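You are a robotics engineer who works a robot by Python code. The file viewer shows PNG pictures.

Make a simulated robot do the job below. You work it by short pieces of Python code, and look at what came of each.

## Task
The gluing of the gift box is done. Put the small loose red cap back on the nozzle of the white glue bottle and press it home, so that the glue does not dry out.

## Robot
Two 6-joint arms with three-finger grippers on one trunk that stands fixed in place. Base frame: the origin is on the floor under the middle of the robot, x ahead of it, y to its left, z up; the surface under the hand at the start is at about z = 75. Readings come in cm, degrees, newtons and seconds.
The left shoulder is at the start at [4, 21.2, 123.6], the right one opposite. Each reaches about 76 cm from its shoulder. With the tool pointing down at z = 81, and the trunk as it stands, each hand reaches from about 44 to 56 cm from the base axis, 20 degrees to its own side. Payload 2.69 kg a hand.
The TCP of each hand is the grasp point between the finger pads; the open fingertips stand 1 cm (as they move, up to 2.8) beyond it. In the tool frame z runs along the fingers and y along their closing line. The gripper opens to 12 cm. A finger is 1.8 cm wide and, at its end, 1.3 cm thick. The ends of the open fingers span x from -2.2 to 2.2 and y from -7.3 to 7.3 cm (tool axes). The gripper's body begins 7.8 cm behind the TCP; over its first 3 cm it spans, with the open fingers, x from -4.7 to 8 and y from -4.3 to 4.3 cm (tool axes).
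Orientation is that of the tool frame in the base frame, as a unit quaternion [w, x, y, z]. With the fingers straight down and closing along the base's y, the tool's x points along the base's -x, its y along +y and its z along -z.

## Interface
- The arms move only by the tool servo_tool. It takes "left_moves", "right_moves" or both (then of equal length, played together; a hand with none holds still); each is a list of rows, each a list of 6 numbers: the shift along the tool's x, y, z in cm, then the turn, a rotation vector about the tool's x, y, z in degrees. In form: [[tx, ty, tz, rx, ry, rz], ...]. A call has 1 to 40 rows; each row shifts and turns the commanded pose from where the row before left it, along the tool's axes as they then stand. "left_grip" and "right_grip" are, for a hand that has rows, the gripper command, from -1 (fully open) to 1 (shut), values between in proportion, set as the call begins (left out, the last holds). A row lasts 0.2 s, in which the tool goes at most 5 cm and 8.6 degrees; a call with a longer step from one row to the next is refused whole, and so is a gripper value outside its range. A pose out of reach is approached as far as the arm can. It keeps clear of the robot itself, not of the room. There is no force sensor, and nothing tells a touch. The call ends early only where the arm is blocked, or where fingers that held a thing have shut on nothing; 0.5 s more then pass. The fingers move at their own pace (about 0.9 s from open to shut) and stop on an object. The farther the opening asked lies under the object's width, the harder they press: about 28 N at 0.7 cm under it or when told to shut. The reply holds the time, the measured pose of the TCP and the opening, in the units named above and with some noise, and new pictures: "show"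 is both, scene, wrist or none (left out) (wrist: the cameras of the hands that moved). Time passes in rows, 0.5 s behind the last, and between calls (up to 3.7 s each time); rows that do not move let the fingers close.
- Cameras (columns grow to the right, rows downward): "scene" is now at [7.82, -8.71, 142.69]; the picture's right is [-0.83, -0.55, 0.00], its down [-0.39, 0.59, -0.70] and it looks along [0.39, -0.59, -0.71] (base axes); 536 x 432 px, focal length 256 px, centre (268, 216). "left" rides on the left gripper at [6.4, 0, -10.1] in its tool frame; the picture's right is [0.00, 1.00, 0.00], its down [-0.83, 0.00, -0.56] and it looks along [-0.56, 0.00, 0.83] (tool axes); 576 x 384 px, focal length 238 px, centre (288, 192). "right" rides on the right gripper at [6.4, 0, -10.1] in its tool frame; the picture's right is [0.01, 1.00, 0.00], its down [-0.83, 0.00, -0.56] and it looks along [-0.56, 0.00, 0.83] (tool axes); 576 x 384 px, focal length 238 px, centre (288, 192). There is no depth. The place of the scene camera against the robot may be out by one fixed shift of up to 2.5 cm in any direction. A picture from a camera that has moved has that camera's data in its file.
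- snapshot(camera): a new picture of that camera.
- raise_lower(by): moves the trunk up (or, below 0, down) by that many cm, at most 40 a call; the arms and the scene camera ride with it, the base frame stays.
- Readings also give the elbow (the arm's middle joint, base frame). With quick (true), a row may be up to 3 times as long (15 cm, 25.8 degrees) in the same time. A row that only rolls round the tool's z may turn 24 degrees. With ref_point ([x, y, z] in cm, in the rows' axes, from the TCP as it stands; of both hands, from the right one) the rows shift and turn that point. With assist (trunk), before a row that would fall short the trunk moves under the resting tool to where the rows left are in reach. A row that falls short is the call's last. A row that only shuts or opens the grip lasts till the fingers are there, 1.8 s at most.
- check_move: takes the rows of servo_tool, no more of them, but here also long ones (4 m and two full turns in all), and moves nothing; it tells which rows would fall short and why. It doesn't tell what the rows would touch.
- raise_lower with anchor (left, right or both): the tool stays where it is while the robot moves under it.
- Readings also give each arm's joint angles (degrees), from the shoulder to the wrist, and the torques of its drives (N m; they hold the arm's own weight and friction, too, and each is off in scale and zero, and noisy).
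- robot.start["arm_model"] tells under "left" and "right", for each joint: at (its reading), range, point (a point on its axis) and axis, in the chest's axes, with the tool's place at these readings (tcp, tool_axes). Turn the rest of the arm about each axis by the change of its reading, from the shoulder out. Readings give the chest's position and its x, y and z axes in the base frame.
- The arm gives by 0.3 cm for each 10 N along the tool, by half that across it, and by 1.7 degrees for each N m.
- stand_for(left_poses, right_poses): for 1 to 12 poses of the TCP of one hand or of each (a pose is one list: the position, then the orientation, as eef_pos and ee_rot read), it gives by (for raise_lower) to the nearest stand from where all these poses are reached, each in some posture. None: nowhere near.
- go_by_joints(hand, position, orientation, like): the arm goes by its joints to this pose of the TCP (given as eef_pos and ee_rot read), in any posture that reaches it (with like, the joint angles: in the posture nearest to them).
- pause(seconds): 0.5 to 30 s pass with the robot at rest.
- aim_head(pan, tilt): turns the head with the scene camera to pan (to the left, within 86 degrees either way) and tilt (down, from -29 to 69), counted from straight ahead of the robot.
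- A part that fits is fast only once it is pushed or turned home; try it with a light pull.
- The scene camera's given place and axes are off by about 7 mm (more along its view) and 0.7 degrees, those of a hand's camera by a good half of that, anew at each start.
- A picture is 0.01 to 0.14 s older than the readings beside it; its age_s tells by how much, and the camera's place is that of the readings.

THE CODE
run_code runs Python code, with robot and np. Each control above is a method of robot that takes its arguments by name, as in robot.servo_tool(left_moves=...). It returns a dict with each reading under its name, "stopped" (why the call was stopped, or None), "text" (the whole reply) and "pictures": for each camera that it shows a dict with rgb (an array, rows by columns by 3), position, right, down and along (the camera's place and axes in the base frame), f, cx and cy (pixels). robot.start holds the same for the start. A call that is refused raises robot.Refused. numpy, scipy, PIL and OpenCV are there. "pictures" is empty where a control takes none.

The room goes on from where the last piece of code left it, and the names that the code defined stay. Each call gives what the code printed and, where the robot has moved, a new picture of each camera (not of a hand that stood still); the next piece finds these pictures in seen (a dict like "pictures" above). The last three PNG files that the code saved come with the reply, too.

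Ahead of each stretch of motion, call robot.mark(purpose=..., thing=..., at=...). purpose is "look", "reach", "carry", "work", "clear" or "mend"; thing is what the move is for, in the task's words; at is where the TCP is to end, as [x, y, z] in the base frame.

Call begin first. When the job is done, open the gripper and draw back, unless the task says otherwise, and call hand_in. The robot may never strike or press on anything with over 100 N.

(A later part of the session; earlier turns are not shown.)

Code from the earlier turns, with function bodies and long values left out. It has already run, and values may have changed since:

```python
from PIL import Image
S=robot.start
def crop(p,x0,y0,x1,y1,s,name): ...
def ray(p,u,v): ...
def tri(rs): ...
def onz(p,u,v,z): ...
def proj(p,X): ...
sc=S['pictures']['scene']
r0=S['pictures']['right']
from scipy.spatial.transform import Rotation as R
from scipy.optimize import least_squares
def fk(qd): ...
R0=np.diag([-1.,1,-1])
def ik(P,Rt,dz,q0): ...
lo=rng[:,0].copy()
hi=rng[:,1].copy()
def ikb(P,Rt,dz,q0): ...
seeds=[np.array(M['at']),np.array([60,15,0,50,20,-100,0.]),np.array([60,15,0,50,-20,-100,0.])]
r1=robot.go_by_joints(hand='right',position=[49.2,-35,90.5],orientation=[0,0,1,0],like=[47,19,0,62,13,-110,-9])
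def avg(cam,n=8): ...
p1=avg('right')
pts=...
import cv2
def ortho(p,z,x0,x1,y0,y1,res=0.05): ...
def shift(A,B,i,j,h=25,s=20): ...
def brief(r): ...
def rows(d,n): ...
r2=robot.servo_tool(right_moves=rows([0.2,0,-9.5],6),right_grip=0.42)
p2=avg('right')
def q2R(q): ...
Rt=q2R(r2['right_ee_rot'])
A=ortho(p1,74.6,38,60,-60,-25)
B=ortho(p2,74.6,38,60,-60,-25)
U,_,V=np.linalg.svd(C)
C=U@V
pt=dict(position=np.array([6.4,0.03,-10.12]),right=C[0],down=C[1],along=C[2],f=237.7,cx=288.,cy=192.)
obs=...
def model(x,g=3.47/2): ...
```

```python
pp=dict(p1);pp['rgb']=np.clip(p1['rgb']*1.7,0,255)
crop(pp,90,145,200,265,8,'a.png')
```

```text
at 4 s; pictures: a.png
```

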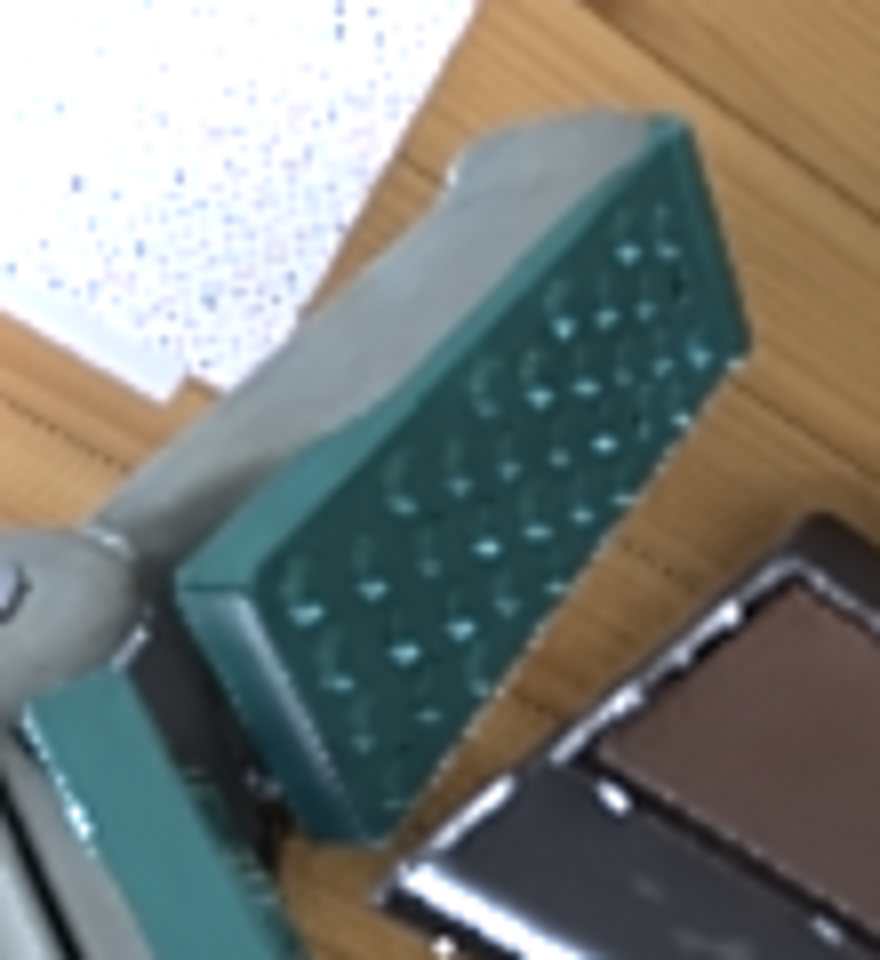

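```python
obs1=np.vstack([np.array([(688,120),(753,353),(250,590),(385,842)])/8+[90,145],np.array([(268,106),(210,297),(662,432),(540,655),(183,376),(136,530),(485,755),(392,918)])/6+[370,120]])
for g in (5.9,6,6.1):
    s=least_squares(lambda x:(model(x,g)-obs1).ravel(),[0,0,1,-3,1.8,1.3,0]);print(g,s.x,np.abs(s.fun).max())
print(robot.check_move(right_moves=rows([0.3,-0.4,-3],4))['text'])
```

```text
5.9 [ 0.104  0.234  0.832 -3.707  1.668  1.25   0.137] 1.3547038861563294
6 [-0.002  0.238  1.017 -3.598  1.696  1.271  0.14 ] 1.3547038712821973
6.1 [-0.109  0.241  1.203 -3.49   1.724  1.292  0.142] 1.3547038898246342
every row is in reach
at 4 s; pictures: scene
```

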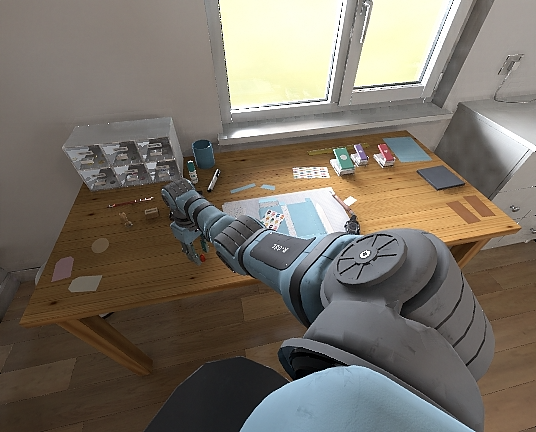

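```python
robot.mark(purpose='reach',thing='small red cap',at=[49.6,-35.4,77.85])
r3=robot.servo_tool(right_moves=rows([0.33,-0.46,-2.9],4),right_grip=0.58)
brief(r3)
p3=avg('right')
crop(p3,225,115,355,250,8,'a.png')
```

```text
t 5.1 stop None pos [49.66, -35.4, 78.09] rot [-0.002, 0.001, 1.0, 0.002] open 2.47 
 q [54.4, 15.7, 0.0, 18.1, 9.5, -74.0, -15.4] tau [14.06, 1.81, 0.33, 5.12, -0.13, 0.15, 0.03] chest [-0.03, 0.08, 123.46]
 fk [ 49.647 -35.378  77.94 ] [ 0.112  0.241 -0.149]
right [ 43.41 -35.37  88.21] [0. 0. 0.] [0. 0. 0.]
at 5 s; pictures: scene, right, a.png
```

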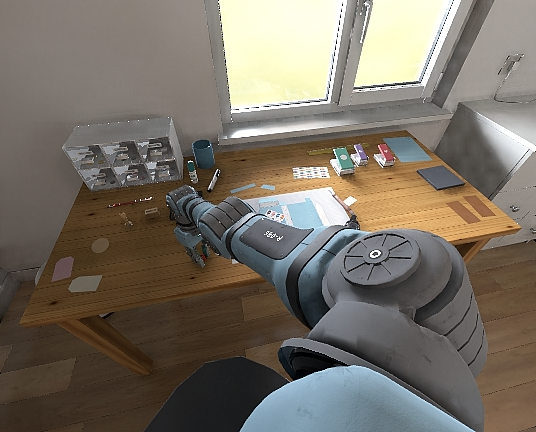

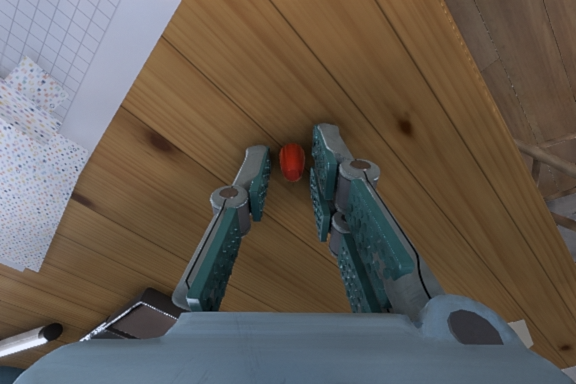

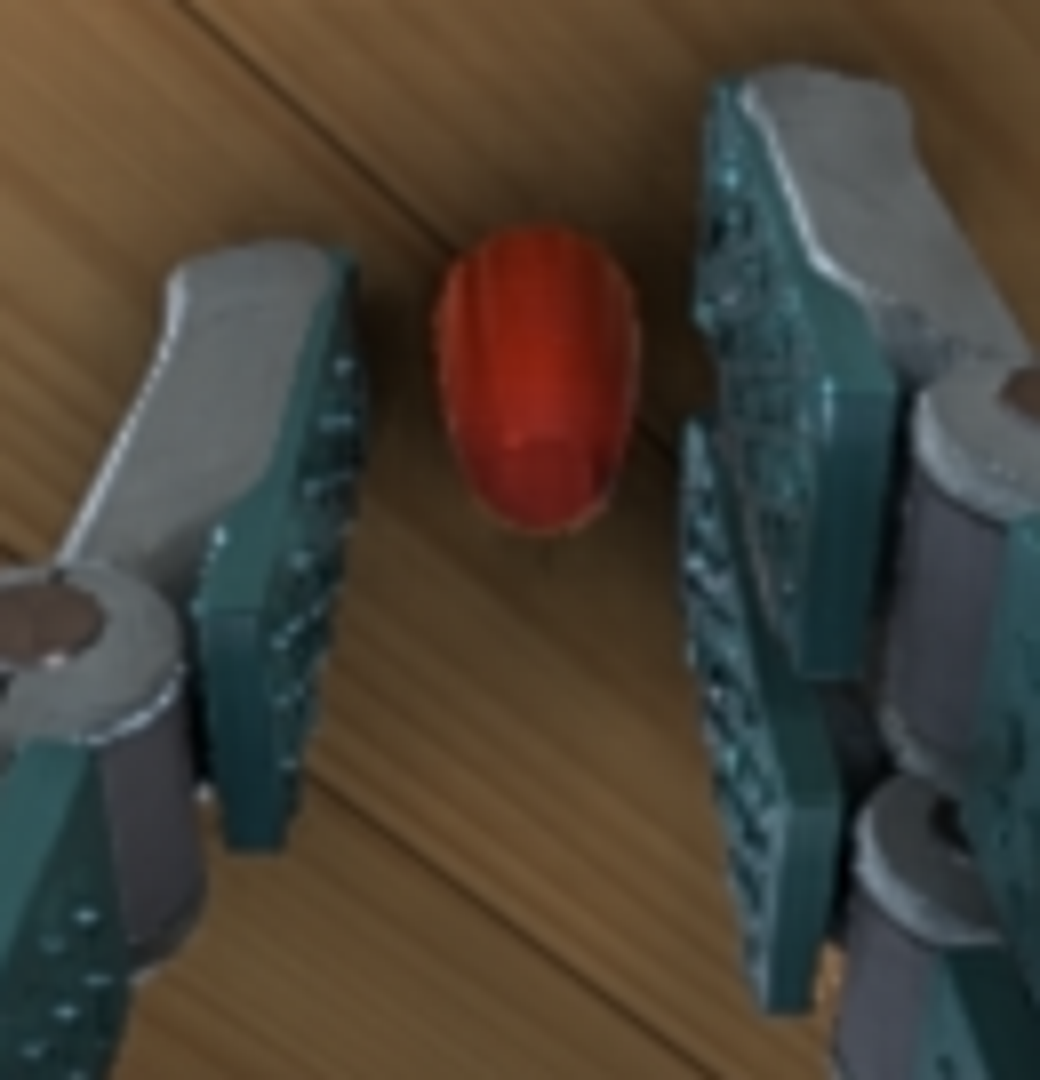

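```python
def moved(p,x):
    q=dict(p);Rm=R.from_rotvec(np.radians(x[3:6])).as_matrix()
    q['position']=p['position']+x[:3]
    for k in('right','down','along'):q[k]=Rm@p[k]
    return q
from scipy.ndimage import gaussian_filter as gf
def hp(a): 
    a=np.log(np.clip(a.mean(-1),0,None)+10);return gf(a,1.5)-gf(a,10)
def gmask(wide=False):
    m=np.zeros((384,576,3),np.float32);m[3:305,3:-3]=1
    if wide: m[150:,45:195]=0;m[128:,385:]=0
    else: cv2.fillPoly(m,[np.array([(150,310),(190,180),(235,130),(310,110),(355,110),(400,160),(470,310)])],(0,0,0))
    return m
def register(pa,pb,box,z=74.6,wa=False,wb=False,extra=None,res=0.05):
    A=hp(ortho(pa,z,*box,res))
    ma=ortho(dict(pa,rgb=gmask(wa)),z,*box,res)[...,0]>.99;mb=ortho(dict(pb,rgb=gmask(wb)),z,*box,res)[...,0]>.99
    X,Y=np.meshgrid(np.arange(box[0],box[1],res),np.arange(box[2],box[3],res),indexing='ij')
    m=cv2.erode((ma&mb).astype(np.uint8),np.ones((21,21)))>0
    if extra: m&=extra(X,Y)
    f=lambda x:(hp(ortho(moved(pb,x-10),z,*box,res))-A)[m][::3]
    s=least_squares(f,np.zeros(6)+10,diff_step=0.003,loss='soft_l1',f_scale=0.02,max_nfev=25)
    print('reg',s.x-10,m.sum(),np.std(f(np.zeros(6)+10)),np.std(s.fun),np.std(A[m]));return moved(pb,s.x-10)
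ex=lambda X,Y:(X-Y>74)&(np.hypot(X-50,Y+35)>2.5)&(X+Y>3)
p1r=register(p2,p1,(40,62,-55,-20),wb=True,extra=ex)
p3r=register(p2,p3,(40,62,-55,-20),extra=ex)
print(tri([ray(p2,225+466/8,115+353/8),ray(p3r,225+543/8,115+484/8),ray(p1r,*pts['captop'][0])]))
h=p3r['position'][2]-74.6-10.12;print('table in tool z',h)
print(onz(pt,225+540/8,115+224/8,h),onz(pt,225+543/8,115+484/8,h-2.6),onz(pt,225+436/8,115+340/8,h-.8),onz(pt,225+641/8,115+340/8,h-.8))
```

```text
reg [ 0.76   0.018  0.153 -0.32   1.566 -0.129] 44523 0.047121335 0.022385662 0.06014777
reg [-0.07  -0.131 -0.074  0.088  0.001  0.062] 72214 0.02800638 0.015772717 0.051696055
(array([ 49.755, -35.181,  76.863]), [0.01, 0.01, 0.01])
table in tool z 3.4162462162183314
[0.886 0.315 3.416] [0.127 0.308 0.816] [ 0.307 -0.452  2.616] [0.315 1.054 2.616]
at 5 s; pictures: none, as the robot has not moved
```

```python
robot.mark(purpose='reach',thing='small red cap',at=[49.55,-35.35,77.8])
r4=robot.servo_tool(right_moves=rows([-0.08,0.05,-0.25],1));brief(r4)
p4=avg('right',6)
r5=robot.servo_tool(right_moves=[[0]*6],right_grip=1);brief(r5)
p5=avg('right')
crop(p4,245,120,335,210,10,'a.png');crop(p5,245,120,335,210,10,'b.png')
```

```text
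t 5.7 stop None pos [49.66, -35.49, 77.71] rot [-0.001, 0.001, 1.0, 0.0] open 2.47 
 q [55.1, 15.6, 0.0, 16.0, 9.3, -72.5, -15.6] tau [14.24, 1.76, 0.25, 4.79, -0.02, 0.22, 0.04] chest [-0.07, 0.11, 123.46]
 fk [ 49.568 -35.329  77.688] [ 0.044  0.17  -0.137]
right [ 43.19 -35.51  88.03] [0. 0. 0.] [0. 0. 0.]
t 6.6 stop None pos [49.7, -35.49, 77.69] rot [-0.001, 0.001, 1.0, 0.0] open 1.51 
 q [54.2, 15.6, 0.0, 18.1, 9.5, -73.6, -15.3] tau [14.13, 2.84, 0.31, 4.74, 0.02, 0.16, -0.06] chest [0.04, -0.09, 123.5]
 fk [ 49.726 -35.478  77.806] [ 0.063  0.056 -0.168]
right [ 43.23 -35.5   88.  ] [0. 0. 0.] [0. 0. 0.]
at 7 s; pictures: scene, right, a.png, b.png
```

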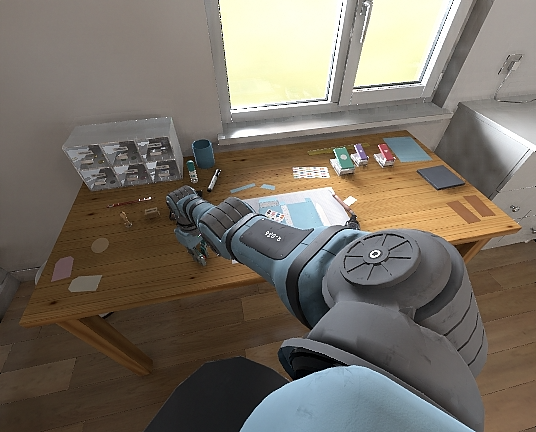

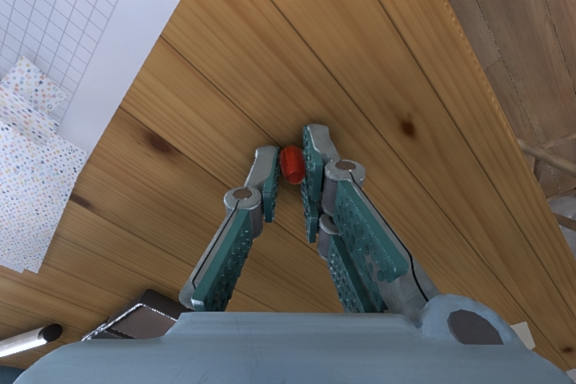

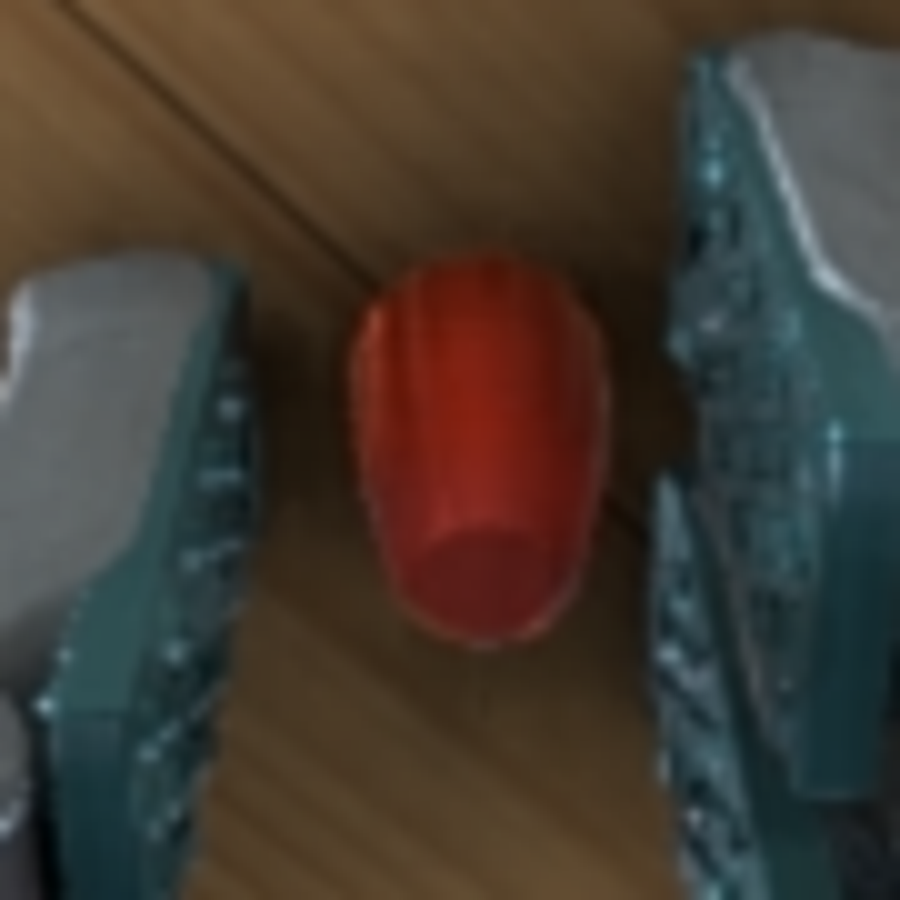

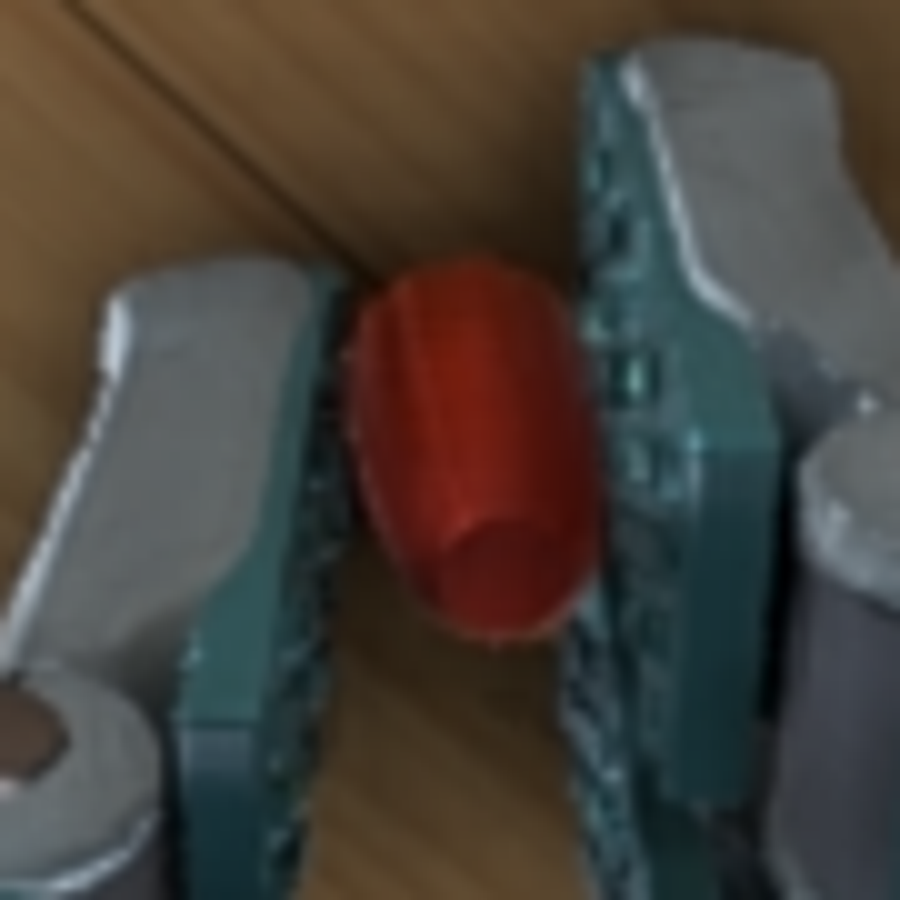

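```python
print(onz(r0,250+250/8,90+118/8,74.9),onz(r0,250+134/8,90+285/8,81.5),onz(r0,250+353/8,90+285/8,81.5))
for z in(86,87,88,89):print(onz(r0,250+238/8,90+412/8,z))
def bez(P,n):
    P=np.array(P,float);s=np.linspace(0,1,n+1);s=0.4*s+0.6*(3*s**2-2*s**3)
    B=np.array([(1-t)**3*P[0]+3*(1-t)**2*t*P[1]+3*(1-t)*t*t*P[2]+t**3*P[3] for t in s]);return B
B=bez([[49.7,-35.5,77.7],[49.7,-35.5,86],[44.5,-38,90],[39.5,-42.7,91]],10);print(B)
mv=[list(map(float,np.r_[R0.T@d,0,0,0])) for d in np.diff(B,axis=0)]
print(robot.check_move(right_moves=mv)['text'])
for P in list(B[5:])+[[37,-47.3,92],[37,-47.3,88]]:
    print(P,ik(np.array(P),R0,0,seeds[1])[0],ik(np.array(P),R0@R.from_rotvec(np.radians([-4,0,0])).as_matrix(),0,seeds[1])[0][5])
```

```text
[ 34.609 -47.176  74.9  ] [ 36.199 -49.315  81.5  ] [ 36.176 -45.003  81.5  ]
[ 37.024 -47.145  86.   ]
[ 36.625 -47.11   87.   ]
[ 36.225 -47.075  88.   ]
[ 35.826 -47.039  89.   ]
[[ 49.7   -35.5    77.7  ]
 [ 49.651 -35.524  79.073]
 [ 49.399 -35.651  80.988]
 [ 48.812 -35.963  83.132]
 [ 47.827 -36.518  85.232]
 [ 46.475 -37.337  87.088]
 [ 44.874 -38.391  88.58 ]
 [ 43.197 -39.596  89.67 ]
 [ 41.633 -40.827  90.387]
 [ 40.353 -41.92   90.8  ]
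 [ 39.5   -42.7    91.   ]]
every row is in reach
[ 46.475 -37.337  87.088] [  39.709   22.915   -0.      66.267   18.311 -107.439   -9.446] -106.6599054985249
[ 44.874 -38.391  88.58 ] [  37.211   26.185    0.      72.929   22.223 -111.613   -8.   ] -110.70364937907284
[ 43.197 -39.596  89.67 ] [  34.603   29.935    0.      78.273   26.793 -114.273   -6.378] -113.191373068931
[ 41.633 -40.827  90.387] [  32.028   33.789   -0.      82.186   31.488 -115.445   -4.793] -114.19999418948515
[ 40.353 -41.92   90.8  ] [  29.744   37.221   -0.      84.727   35.596 -115.5     -3.522] -114.14149150173952
[ 39.5 -42.7  91. ] [  28.103   39.657    0.      86.102   38.441 -115.078   -2.736] -113.66320031524428
[37, -47.3, 92] [  24.018   49.792    0.      84.924   48.229 -110.69    -4.135] -109.68424648666728
[37, -47.3, 88] [  21.188   46.852   -0.      81.006   44.759 -104.913   -6.772] -104.08988764001388
at 7 s; pictures: scene
```

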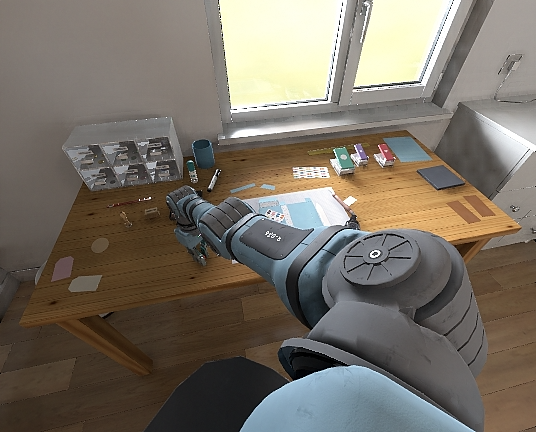

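```python
Rc=R0.copy()
def path_rows(B,Rc,rv):
    n=len(B)-1;out=[];Rn=Rc.copy();rv=np.array(rv,float)
    D=np.diff(B,axis=0)
    w=np.ones(n)
    if n>5:w[0]=0
    w/=w.sum()
    for d,k in zip(D,w):
        out.append(list(map(float,np.r_[Rn.T@d,rv*k])));Rn=Rn@R.from_rotvec(np.radians(rv*k)).as_matrix()
    return out,Rn
B=bez([[49.7,-35.5,77.7],[49.7,-35.5,85.5],[44.5,-38.3,89.3],[39.2,-43.2,90.5]],10)
mv,Rn=path_rows(B,Rc,[-4,0,0])
c=robot.check_move(right_moves=mv)['text'];print(c)
if 'every row' in c:
    robot.mark(purpose='carry',thing='small red cap',at=[39.2,-43.2,90.5])
    r6=robot.servo_tool(right_moves=mv);brief(r6);Rc=Rn
    p6=avg('right',12)
    crop(p6,245,120,335,210,10,'a.png');crop(p6,170,20,340,190,6,'b.png')
```

```text
every row is in reach
t 9.0 stop stopped in row 10 (right hand): the held thing left the tool; the commanded pose is now the measured one pos [39.21, -42.98, 90.66] rot [0.001, -0.001, 0.999, 0.035] open 0.0 
 q [27.3, 42.1, 0.0, 83.6, 44.4, -112.6, -3.1] tau [10.4, 6.73, 0.07, 4.22, 0.08, -0.01, -0.06] chest [0.0, -0.12, 123.51]
 fk [ 39.132 -43.09   90.655] [ 3.917 -0.144  0.096]
right [ 32.76 -43.79 100.78] [0. 0. 0.] [0. 0. 0.]
at 9 s; pictures: scene, right, a.png, b.png
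```

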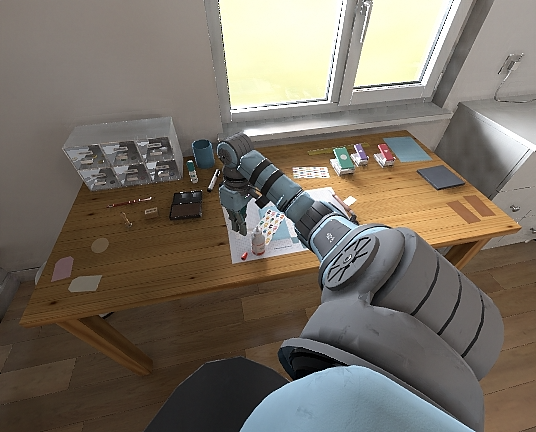

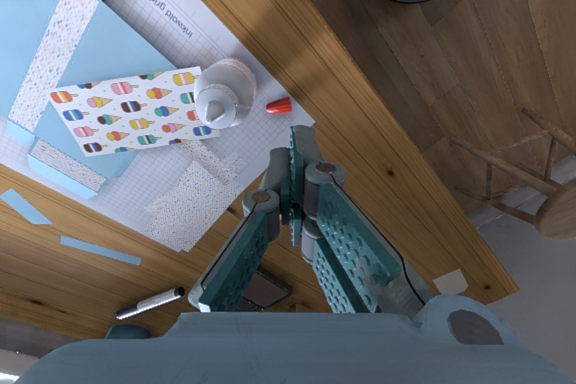

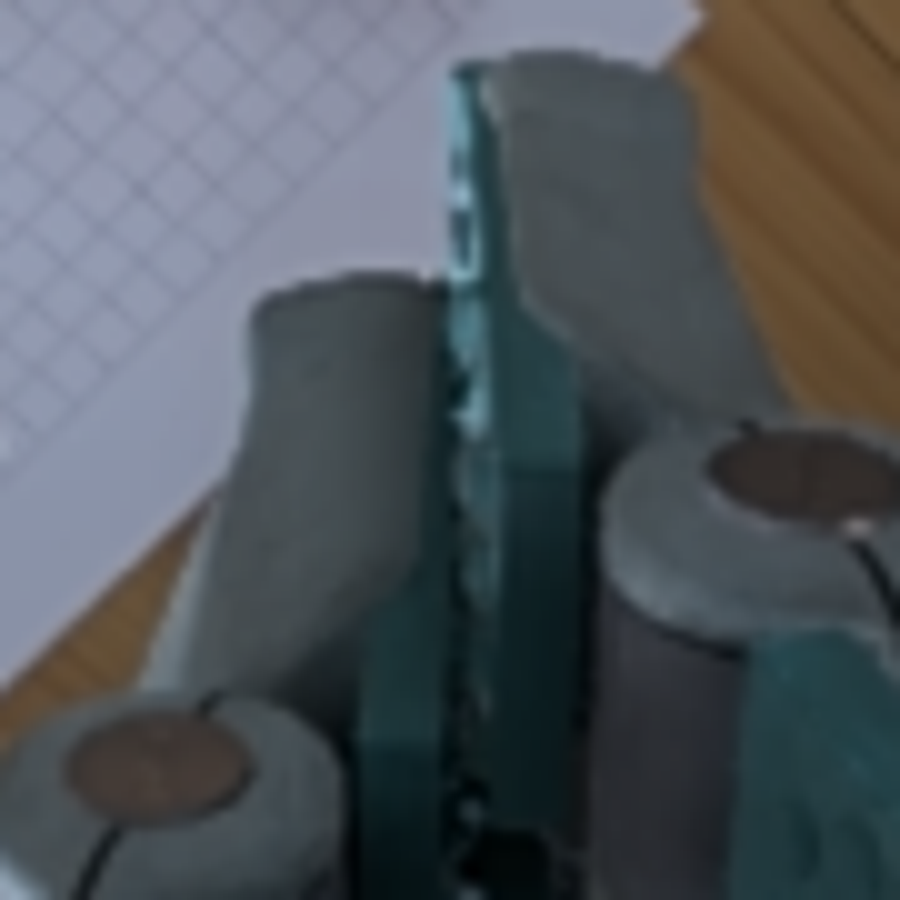

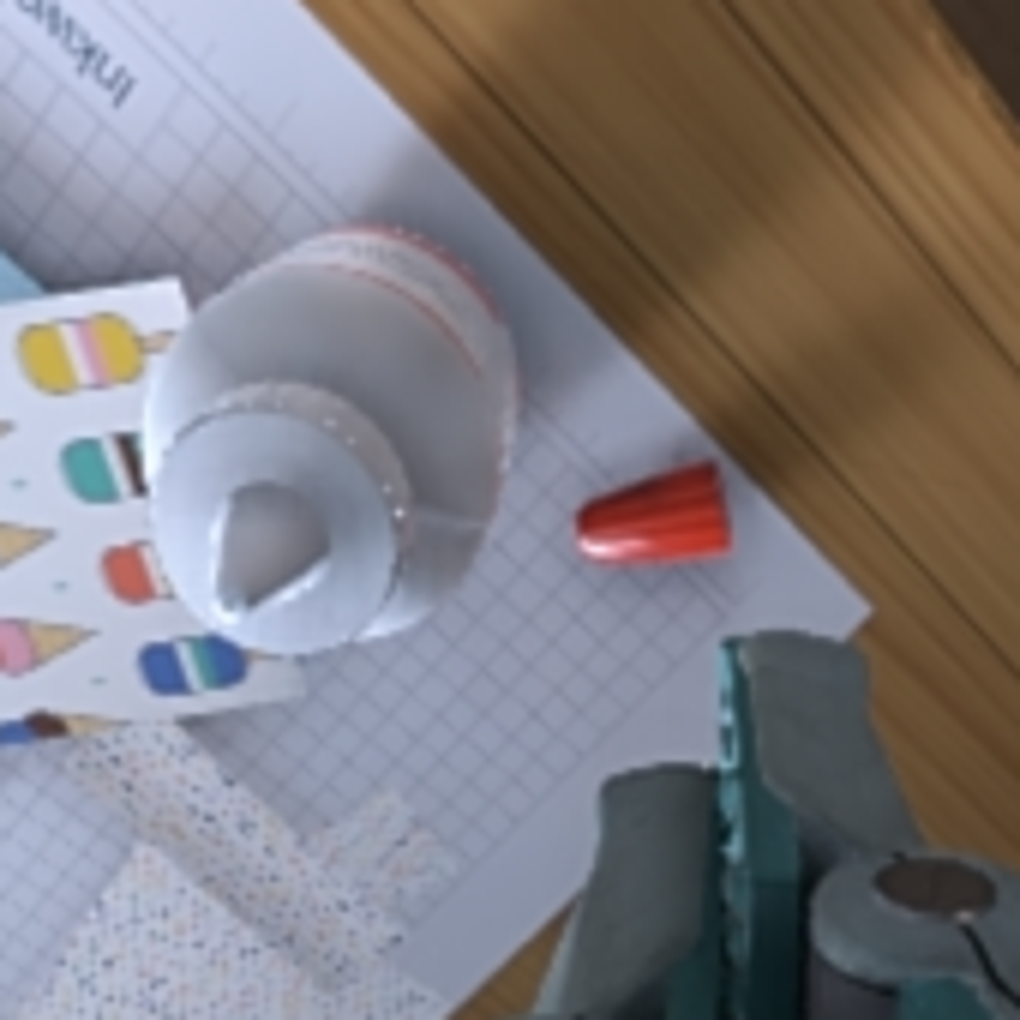

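```python
p6b=avg('right',16)
crop(p6b,255,85,305,125,20,'a.png')
crop(p6b,185,70,255,140,14,'b.png')
s6=avg('scene',10)
crop(s6,205,130,295,270,7,'c.png')
print('corner',onz(p6b,170+874/6,20+608/6,74.65), onz(r0,*pts['corner'][1],74.65), onz(p1,*pts['corner'][0],74.65))
print(tri([ray(p6b,170+236/6,20+603/6),ray(r0,250+238/8,90+412/8)]))
```

```text
right [ 32.76 -43.79 100.78] [0. 0. 0.] [0. 0. 0.]
scene [  7.78  -8.73 142.59] [0. 0. 0.] [0. 0. 0.]
corner [ 41.   -38.84  74.65] [ 40.699 -38.627  74.65 ] [ 40.923 -38.845  74.65 ]
(array([ 36.728, -47.172,  87.189]), [0.18, 0.18])
at 9 s; pictures: a.png, b.png, c.png
```

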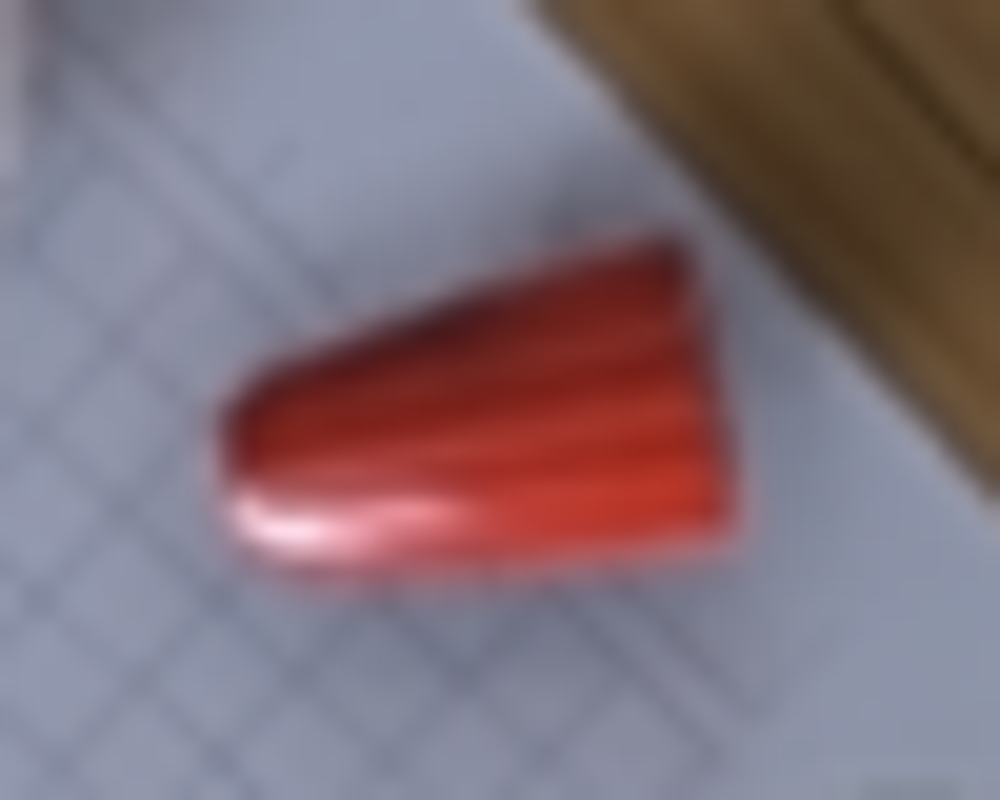

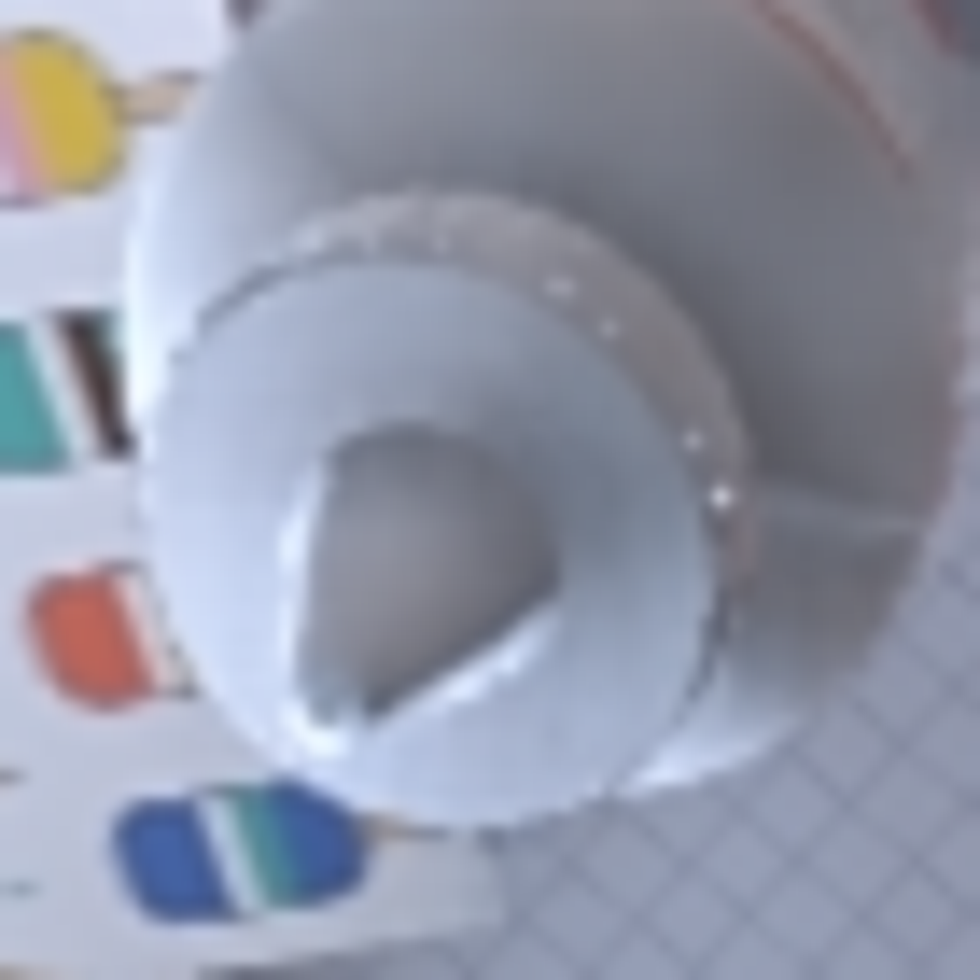

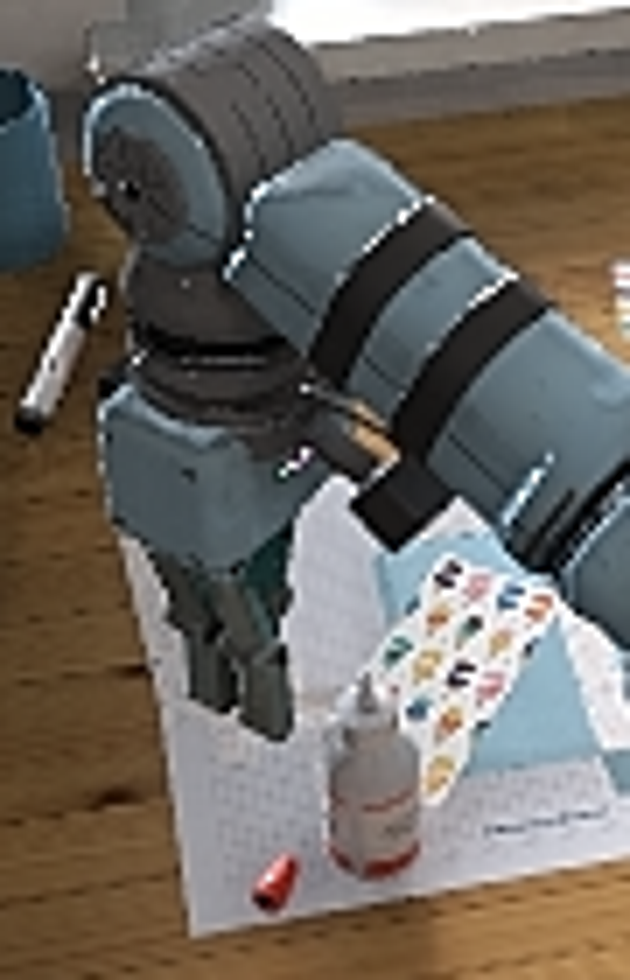

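```python
f=lambda a,b,z:onz(p6b,255+a/20,85+b/20,z)
m1,m2=f(682,232,75.45),f(742,542,75.45);t1=f(222,490,75.15)
mouth=(m1+m2)/2;ax=mouth-t1
print(m1,m2,np.linalg.norm(m1-m2),'mouth',mouth,'top',t1,'len',np.linalg.norm(ax),'az',np.degrees(np.arctan2(ax[1],ax[0])))
ex2=lambda X,Y:(X-Y>74)&(np.hypot(X-50,Y+35)>3)&(np.hypot(X-39,Y+41.7)>2.5)&(np.hypot((X-38.5)/1.4,Y+48)>4.7)&(X<56)
r0r=register(p6b,r0,(22,58,-70,-25),z=74.65,wb=True,extra=ex2,res=0.08)
print('tip',tri([ray(p6b,185+335/14,70+708/14),ray(r0r,250+238/8,90+412/8)]))
print('collar',tri([ray(p6b,185+428/14,70+545/14),ray(r0r,250+241/8,90+366/8)]))
print('base',onz(r0r,250+250/8,90+118/8,74.9),onz(r0r,250+134/8,90+285/8,81.5),onz(r0r,250+353/8,90+285/8,81.5))
for z in (84,84.5,85):print(onz(p6b,185+428/14,70+545/14,z),onz(p6b,185+335/14,70+708/14,z+2.4))
print('table edge',onz(p6b,310,0,74.6),onz(p6b,500,265,74.6),onz(r0r,257,0,74.6))
```

```text
[ 38.182 -41.893  75.45 ] [ 39.731 -41.564  75.45 ] 1.5837103953729132 mouth [ 38.956 -41.729  75.45 ] top [ 39.508 -44.281  75.15 ] len 2.6282497060757053 az 102.19962196194669
reg [ 0.63  -0.779  1.017  0.624  0.839  0.132] 51102 0.10838889 0.040599063 0.10239798
tip (array([ 37.247, -47.521,  86.384]), [0.1, 0.1])
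collar (array([ 37.101, -47.486,  84.362]), [0.1, 0.1])
base [ 34.797 -47.469  74.9  ] [ 36.547 -49.726  81.5  ] [ 36.528 -45.319  81.5  ]
[ 37.096 -47.515  84.   ] [ 37.145 -47.48   86.4  ]
[ 36.967 -47.404  84.5  ] [ 36.992 -47.351  86.9  ]
[ 36.838 -47.293  85.   ] [ 36.84  -47.223  87.4  ]
table edge [ 30.438 -40.077  74.6  ] [68.312 -2.445 74.6  ] [ 20.017 -50.93   74.6  ]
at 9 s; pictures: none, as the robot has not moved
```

```python
views={'0':(r0,True),'1':(p1,True),'2':(p2,False),'4':(p4,False),'6':(p6b,False)}
def matches(pa,wa,pb,wb,box=(20,70,-72,-10),res=0.08,z=74.65,extra=None):
    A=hp(ortho(pa,z,*box,res)).astype(np.float32);B=hp(ortho(pb,z,*box,res)).astype(np.float32)
    ma=ortho(dict(pa,rgb=gmask(wa)),z,*box,res)[...,0]>.99;mb=ortho(dict(pb,rgb=gmask(wb)),z,*box,res)[...,0]>.99
    X,Y=np.meshgrid(np.arange(box[0],box[1],res),np.arange(box[2],box[3],res),indexing='ij')
    m=(cv2.erode((ma&mb).astype(np.uint8),np.ones((33,33)),borderValue=0)>0)&(X-Y>73)&(np.hypot(X-50,Y+35)>3)&(np.hypot(X-39.3,Y+43)>3)&(np.hypot((X-38.5)/1.4,Y+48.5)>5.2)&((X<56)|(Y>-38))
    if extra: m&=extra(X,Y)
    m[:25]=0;m[-25:]=0;m[:,:25]=0;m[:,-25:]=0
    c=cv2.goodFeaturesToTrack(A,120,0.02,14,mask=m.astype(np.uint8),blockSize=11);out=[]
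    if c is None:return out
    for j,i in c[:,0].astype(int):
        h=13;s=8
        cc=cv2.matchTemplate(B[i-h-s:i+h+s+1,j-h-s:j+h+s+1],A[i-h:i+h+1,j-h:j+h+1],cv2.TM_CCOEFF_NORMED)
        k=np.unravel_index(cc.argmax(),cc.shape)
        if cc.max()<.85 or min(k)==0 or max(k)==2*s:continue
        c2=cc.copy();c2[max(0,k[0]-3):k[0]+4,max(0,k[1]-3):k[1]+4]=-1
        if c2.max()>cc.max()-.06:continue
        sub=lambda a,b,c:0.5*(a-c)/(a-2*b+c)
        di=k[0]-s+sub(cc[k[0]-1,k[1]],cc[k],cc[k[0]+1,k[1]]);dj=k[1]-s+sub(cc[k[0],k[1]-1],cc[k],cc[k[0],k[1]+1])
        out.append((proj(pa,[X[i,j],Y[i,j],z]),proj(pb,[X[i,j]+di*res,Y[i,j]+dj*res,z]),(X[i,j],Y[i,j],di*res,dj*res)))
    return out
import itertools
MM={}
for a,b in itertools.combinations(views,2):
    MM[a,b]=matches(*views[a],*views[b]);print(a,b,len(MM[a,b]),np.mean([m[2][2:] for m in MM[a,b]],0),np.std([m[2][2:] for m in MM[a,b]],0))
def cal(p,g,x):
    Cm=np.array([p['right'],p['down'],p['along']]).T@R.from_rotvec(np.radians(g[:3])).as_matrix()
    return moved(dict(p,right=Cm[:,0],down=Cm[:,1],along=Cm[:,2],f=p['f']*(1+g[4]),k=g[3]),x)
def onzv(p,uv,z):
    n=(np.atleast_2d(uv)-[p['cx'],p['cy']])/p['f'];n=n*(1+p.get('k',0)*(n**2).sum(1,keepdims=True))
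    d=p['along']+n[:,:1]*p['right']+n[:,1:]*p['down'];return p['position']+d*((z-p['position'][2])/d[:,2:])
keys=list(views)
def res(x,pk=.05,pf=.01):
    g=x[:6];P={k:cal(views[k][0],g,x[6+6*i:12+6*i]) for i,k in enumerate(keys)};o=[]
    for (a,b),m in MM.items():
        if m:
            e=(onzv(P[a],[q[0] for q in m],74.65+g[5])-onzv(P[b],[q[1] for q in m],74.65+g[5]))[:,:2].ravel()/.04
            o.append(np.sign(e)*np.sqrt(np.log1p(e**2)))
    o.append(g/[.4,.4,.4,pk,pf,1]);o.append((x[6:].reshape(-1,6)/[.08,.08,.08,.2,.2,.2]).ravel());return np.concatenate(o)
for pk,pf in((1e-5,1e-5),(.05,.01)):
    s=least_squares(res,np.zeros(36),args=(pk,pf));print(s.cost);print(s.x.reshape(-1,6))
```

```text
0 1 8 [ 0.137 -0.251] [0.071 0.121]
0 2 5 [ 0.233 -0.346] [0.032 0.062]
0 4 3 [ 0.12  -0.392] [0.03  0.055]
0 6 31 [ 0.235 -0.464] [0.037 0.042]
1 2 5 [ 0.024 -0.145] [0.035 0.024]
1 4 3 [-0.089 -0.216] [0.014 0.008]
1 6 3 [0.293 0.103] [0.019 0.04 ]
2 4 4 [-0.095 -0.086] [0.016 0.02 ]
numpy/_core/fromnumeric.py:3860: RuntimeWarning: Mean of empty slice.
  return _methods._mean(a, axis=axis, dtype=dtype,
numpy/_core/_methods.py:144: RuntimeWarning: invalid value encountered in scalar divide
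  ret = ret.dtype.type(ret / rcount)
numpy/_core/_methods.py:222: RuntimeWarning: Degrees of freedom <= 0 for slice
  ret = _var(a, axis=axis, dtype=dtype, out=out, ddof=ddof,
numpy/_core/_methods.py:180: RuntimeWarning: invalid value encountered in divide
  arrmean = um.true_divide(arrmean, div, out=arrmean,
numpy/_core/_methods.py:214: RuntimeWarning: invalid value encountered in scalar divide
  ret = ret.dtype.type(ret / rcount)
2 6 0 nan nan
4 6 0 nan nan
33.614108480859564
[[-0.538  0.02  -0.011 -0.    -0.     0.415]
 [-0.015 -0.053  0.026 -0.059  0.028 -0.134]
 [-0.036 -0.096 -0.071 -0.008  0.01  -0.008]
 [-0.017  0.031  0.057 -0.033 -0.11   0.005]
 [ 0.094  0.042  0.043 -0.009 -0.191  0.16 ]
 [-0.026  0.076 -0.057  0.111  0.129 -0.009]]
25.089591961362842
[[-0.271 -0.291 -0.09  -0.014 -0.004  0.136]
 [ 0.005 -0.059  0.024 -0.071 -0.065 -0.018]
 [-0.013 -0.087 -0.085 -0.028  0.02   0.04 ]
 [-0.032  0.023  0.039 -0.014 -0.05  -0.025]
 [ 0.062  0.034  0.019  0.014 -0.118  0.074]
 [-0.023  0.089  0.002  0.027  0.152 -0.083]]
at 9 s; pictures: none, as the robot has not moved
```

```python
G=s.x[:6].copy();PV={k:cal(views[k][0],G,s.x[6+6*i:12+6*i]) for i,k in enumerate(keys)};ZT=74.65+G[5]
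def ray(p,u,v):
    n=np.array([u-p['cx'],v-p['cy']])/p['f'];n=n*(1+p.get('k',0)*(n@n))
    d=p['along']+p['right']*n[0]+p['down']*n[1]
    return np.array(p['position'],float),d/np.linalg.norm(d)
print('tip',tri([ray(PV['6'],185+335/14,70+708/14),ray(PV['0'],250+238/8,90+412/8)]))
print('collar',tri([ray(PV['6'],185+428/14,70+545/14),ray(PV['0'],250+241/8,90+366/8)]))
print('base',onz(PV['0'],250+250/8,90+118/8,ZT+.3),onz(PV['0'],250+134/8,90+285/8,81.5),onz(PV['0'],250+353/8,90+285/8,81.5))
f=lambda a,b,z:onz(PV['6'],255+a/20,85+b/20,z)
m1,m2=f(682,232,ZT+.8),f(742,542,ZT+.8);t1=f(222,490,ZT+.5)
mouth=(m1+m2)/2;ax=mouth-t1
print('ZT',ZT,'mouth',mouth,'top',t1,'len',np.linalg.norm(ax),'az',np.degrees(np.arctan2(ax[1],ax[0])))
def Rgrasp(az):
    x=np.array([np.cos(np.radians(az)),np.sin(np.radians(az)),0]);z=np.array([0,0,-1.]);return np.array([x,np.cross(z,x),z]).T
def Rlevel(az,el=0,camdown=True):
    a=np.radians(az);e=np.radians(el);z=np.array([np.cos(a)*np.cos(e),np.sin(a)*np.cos(e),np.sin(e)]);x=np.array([0,0,-1. if camdown else 1.]);x=x-z*(x@z);x/=np.linalg.norm(x);return np.array([x,np.cross(z,x),z]).T
ok=lambda x,c:'OK' if c<.01 and np.all(x>=lo-.1) and np.all(x<=hi+.1) else ''
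qg,c,e=ik(np.array([39.1,-42.4,77.7]),Rgrasp(102),0,np.array(r6['right_joint angles']));print(qg,ok(qg,c))
wrap=lambda x:(x+180)%360-180
for dz in (0,-5,-10,-15):
    for az in (-90,-70,-55,-40,-20,0):
        sol=set()
        for sd in ([10,10,0,60,10,20,170],[10,10,0,60,120,20,60],[10,10,0,60,-120,20,-60],[10,10,0,60,120,-20,-60],[10,10,0,60,-60,-20,-120]):
            x,c,e=ik(np.array([37,-47.4,86])-2*Rlevel(az)[:,2],Rlevel(az,5),dz,np.array(sd,float));x=wrap(x)
            if ok(x,c):sol.add((tuple(int(a) for a in x.round()),tuple(int(a) for a in e.round())))
        print(dz,az,sol)
```

```text
tip (array([ 37.073, -47.434,  86.507]), [0.04, 0.04])
collar (array([ 37.   , -47.441,  84.362]), [0.0, 0.0])
base [ 34.82  -47.527  75.086] [ 36.429 -49.647  81.5  ] [ 36.403 -45.314  81.5  ]
ZT 74.7862575231234 mouth [ 38.943 -41.786  75.586] top [ 39.487 -44.332  75.286] len 2.620827732958953 az 102.0631815251284
[ 21.805  31.141   0.     67.547  28.731 -92.283  66.604] OK
0 -90 {((20, 3, 0, 44, 87, 90, -64), (17, -23, 97)), ((20, 3, 0, 44, -93, -90, 116), (17, -23, 97))}
0 -70 {((1, 5, 0, 71, 83, 71, -68), (7, -24, 94)), ((1, 5, 0, 71, -97, -71, 112), (7, -24, 94))}
0 -55 {((-10, 10, 0, 80, -98, -58, 117), (2, -27, 95)), ((-10, 11, 0, 80, 82, 58, -63), (2, -27, 95))}
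0 -40 {((-18, 18, 0, 84, -104, -47, 130), (-2, -30, 96)), ((-18, 18, 0, 84, 76, 47, -50), (-2, -30, 96))}
0 -20 {((-24, 30, 0, 79, 54, 40, -18), (-4, -36, 99)), ((-24, 30, 0, 79, -126, -40, 162), (-4, -36, 99))}
0 0 {((-22, 38, 0, 64, -159, -50, -159), (-2, -39, 101)), ((-22, 38, 0, 64, 21, 50, 21), (-2, -39, 101))}
-5 -90 {((14, 3, 0, 66, 88, 90, -80), (14, -23, 91)), ((14, 3, 0, 66, -92, -90, 100), (14, -23, 91))}
-5 -70 {((-3, 6, 0, 87, -91, -70, 98), (5, -24, 89)), ((-3, 6, 0, 87, 89, 70, -82), (5, -24, 89))}
-5 -55 {((-14, 13, 0, 96, -89, -58, 103), (0, -28, 90)), ((-14, 13, 0, 96, 91, 58, -77), (0, -28, 90))}
-5 -40 {((-23, 22, 0, 99, 91, 47, -65), (-4, -32, 92)), ((-23, 22, 0, 99, -89, -47, 115), (-4, -32, 92))}
-5 -20 {((-31, 37, 0, 95, -106, -39, 146), (-6, -39, 97)), ((-31, 37, 0, 95, 74, 39, -34), (-6, -39, 97))}
-5 0 {((-32, 47, 0, 81, 40, 44, 10), (-4, -43, 100)), ((-32, 47, 0, 81, -140, -44, -170), (-4, -43, 100))}
-10 -90 {((12, 4, 0, 81, 89, 89, -93), (13, -23, 86)), ((12, 4, 0, 81, -91, -89, 87), (13, -23, 86))}
-10 -70 {((-4, 8, 0, 100, 94, 71, -95), (5, -25, 84)), ((-4, 8, 0, 100, -86, -71, 85), (5, -25, 84))}
-10 -55 {((-15, 16, 0, 109, -79, -60, 89), (-1, -29, 86)), ((-15, 16, 0, 109, 101, 60, -90), (-1, -29, 86))}
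-10 -40 {((-26, 28, 0, 112, 104, 51, -78), (-5, -35, 89)), ((-26, 28, 0, 112, -76, -51, 102), (-5, -35, 89))}
-10 -20 {((-38, 47, 0, 108, 93, 45, -47), (-6, -43, 96)), ((-38, 47, 0, 108, -87, -45, 133), (-6, -43, 96))}
-10 0 {((-43, 60, 0, 94, 64, 46, -5), (-4, -47, 101))}
-15 -90 {((13, 4, 0, 92, -91, -89, 75), (13, -23, 81)), ((13, 4, 0, 92, 89, 89, -105), (13, -23, 81))}
-15 -70 {((-3, 9, 0, 111, 100, 73, -107), (5, -26, 79)), ((-3, 9, 0, 111, -80, -73, 73), (5, -26, 79))}
-15 -55 {((-15, 19, 0, 120, -70, -64, 77), (0, -31, 81)), ((-15, 19, 0, 120, 110, 64, -103), (0, -31, 81))}
-15 -40 {((-27, 36, 0, 123, 116, 59, -88), (-4, -38, 86)), ((-27, 36, 0, 123, -64, -59, 92), (-4, -38, 86))}
-15 -20 {((-47, 63, 0, 119, 107, 59, -51), (-4, -47, 98)), ((-47, 63, 0, 119, -73, -59, 129), (-4, -47, 97))}
-15 0 set()
at 9 s; pictures: none, as the robot has not moved
```

```python
from PIL import ImageDraw
W=[(onz(PV['0'],*pts['corner'][1],ZT),(185+47.3,210+54.2)),(onz(PV['0'],*pts['knot'][1],ZT),(185+36.5,210+34.2)),(onz(PV['0'],*pts['knot2'][1],ZT),(185+39.8,210+15.8)),([37.05,-47.44,86.5],(185+72.6,210+16.2)),([49.6,-35.15,76.0],(185+17.6,210+47.8))]
ss=least_squares(lambda x:np.r_[np.concatenate([proj(moved(sc,x),a)-b for a,b in W])/.4,x/[1.5,1.5,1.5,.7,.7,.7]],np.zeros(6));print(ss.x,ss.fun)
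SX=ss.x
def overlay(p,r,box,k,name):
    x0,y0,x1,y1=box;p=moved(p,SX)
    im=Image.fromarray((255*(np.asarray(p['rgb'])/255.)**.7).astype(np.uint8)).crop(box).resize(((x1-x0)*k,(y1-y0)*k),Image.BICUBIC);d=ImageDraw.Draw(im)
    Rt=q2R(r['right_ee_rot']);P=lambda a:tuple((proj(p,r['right_eef_pos']+Rt@np.array(a,float))-[x0,y0])*k)
    for z,c in((-7.8,'red'),(-10.8,'yellow')):
        d.line([P([x,y,z]) for x,y in((-4.7,-4.3),(-4.7,4.3),(8,4.3),(8,-4.3),(-4.7,-4.3))],fill=c)
        d.line([P([-4.7,0,z]),P([-4,0,z])],fill=c)
    d.line([P([0,0,2.8]),P([0,0,-22])],fill='lime');u,v=P([6.4,0,-10.1]);d.ellipse([u-4,v-4,u+4,v+4],outline='cyan')
    im.save(name)
overlay(sc,S,(230,85,330,205),9,'a.png');overlay(s6,r6,(205,150,295,245),11,'b.png')
```

```text
[-0.08   0.775 -1.492  0.388  0.224 -0.682] [ 0.506 -0.304  0.875 -0.458  0.318  0.546 -0.352  0.562 -1.25  -0.264
 -0.054  0.516 -0.994  0.554  0.32  -0.975]
at 9 s; pictures: a.png, b.png
```

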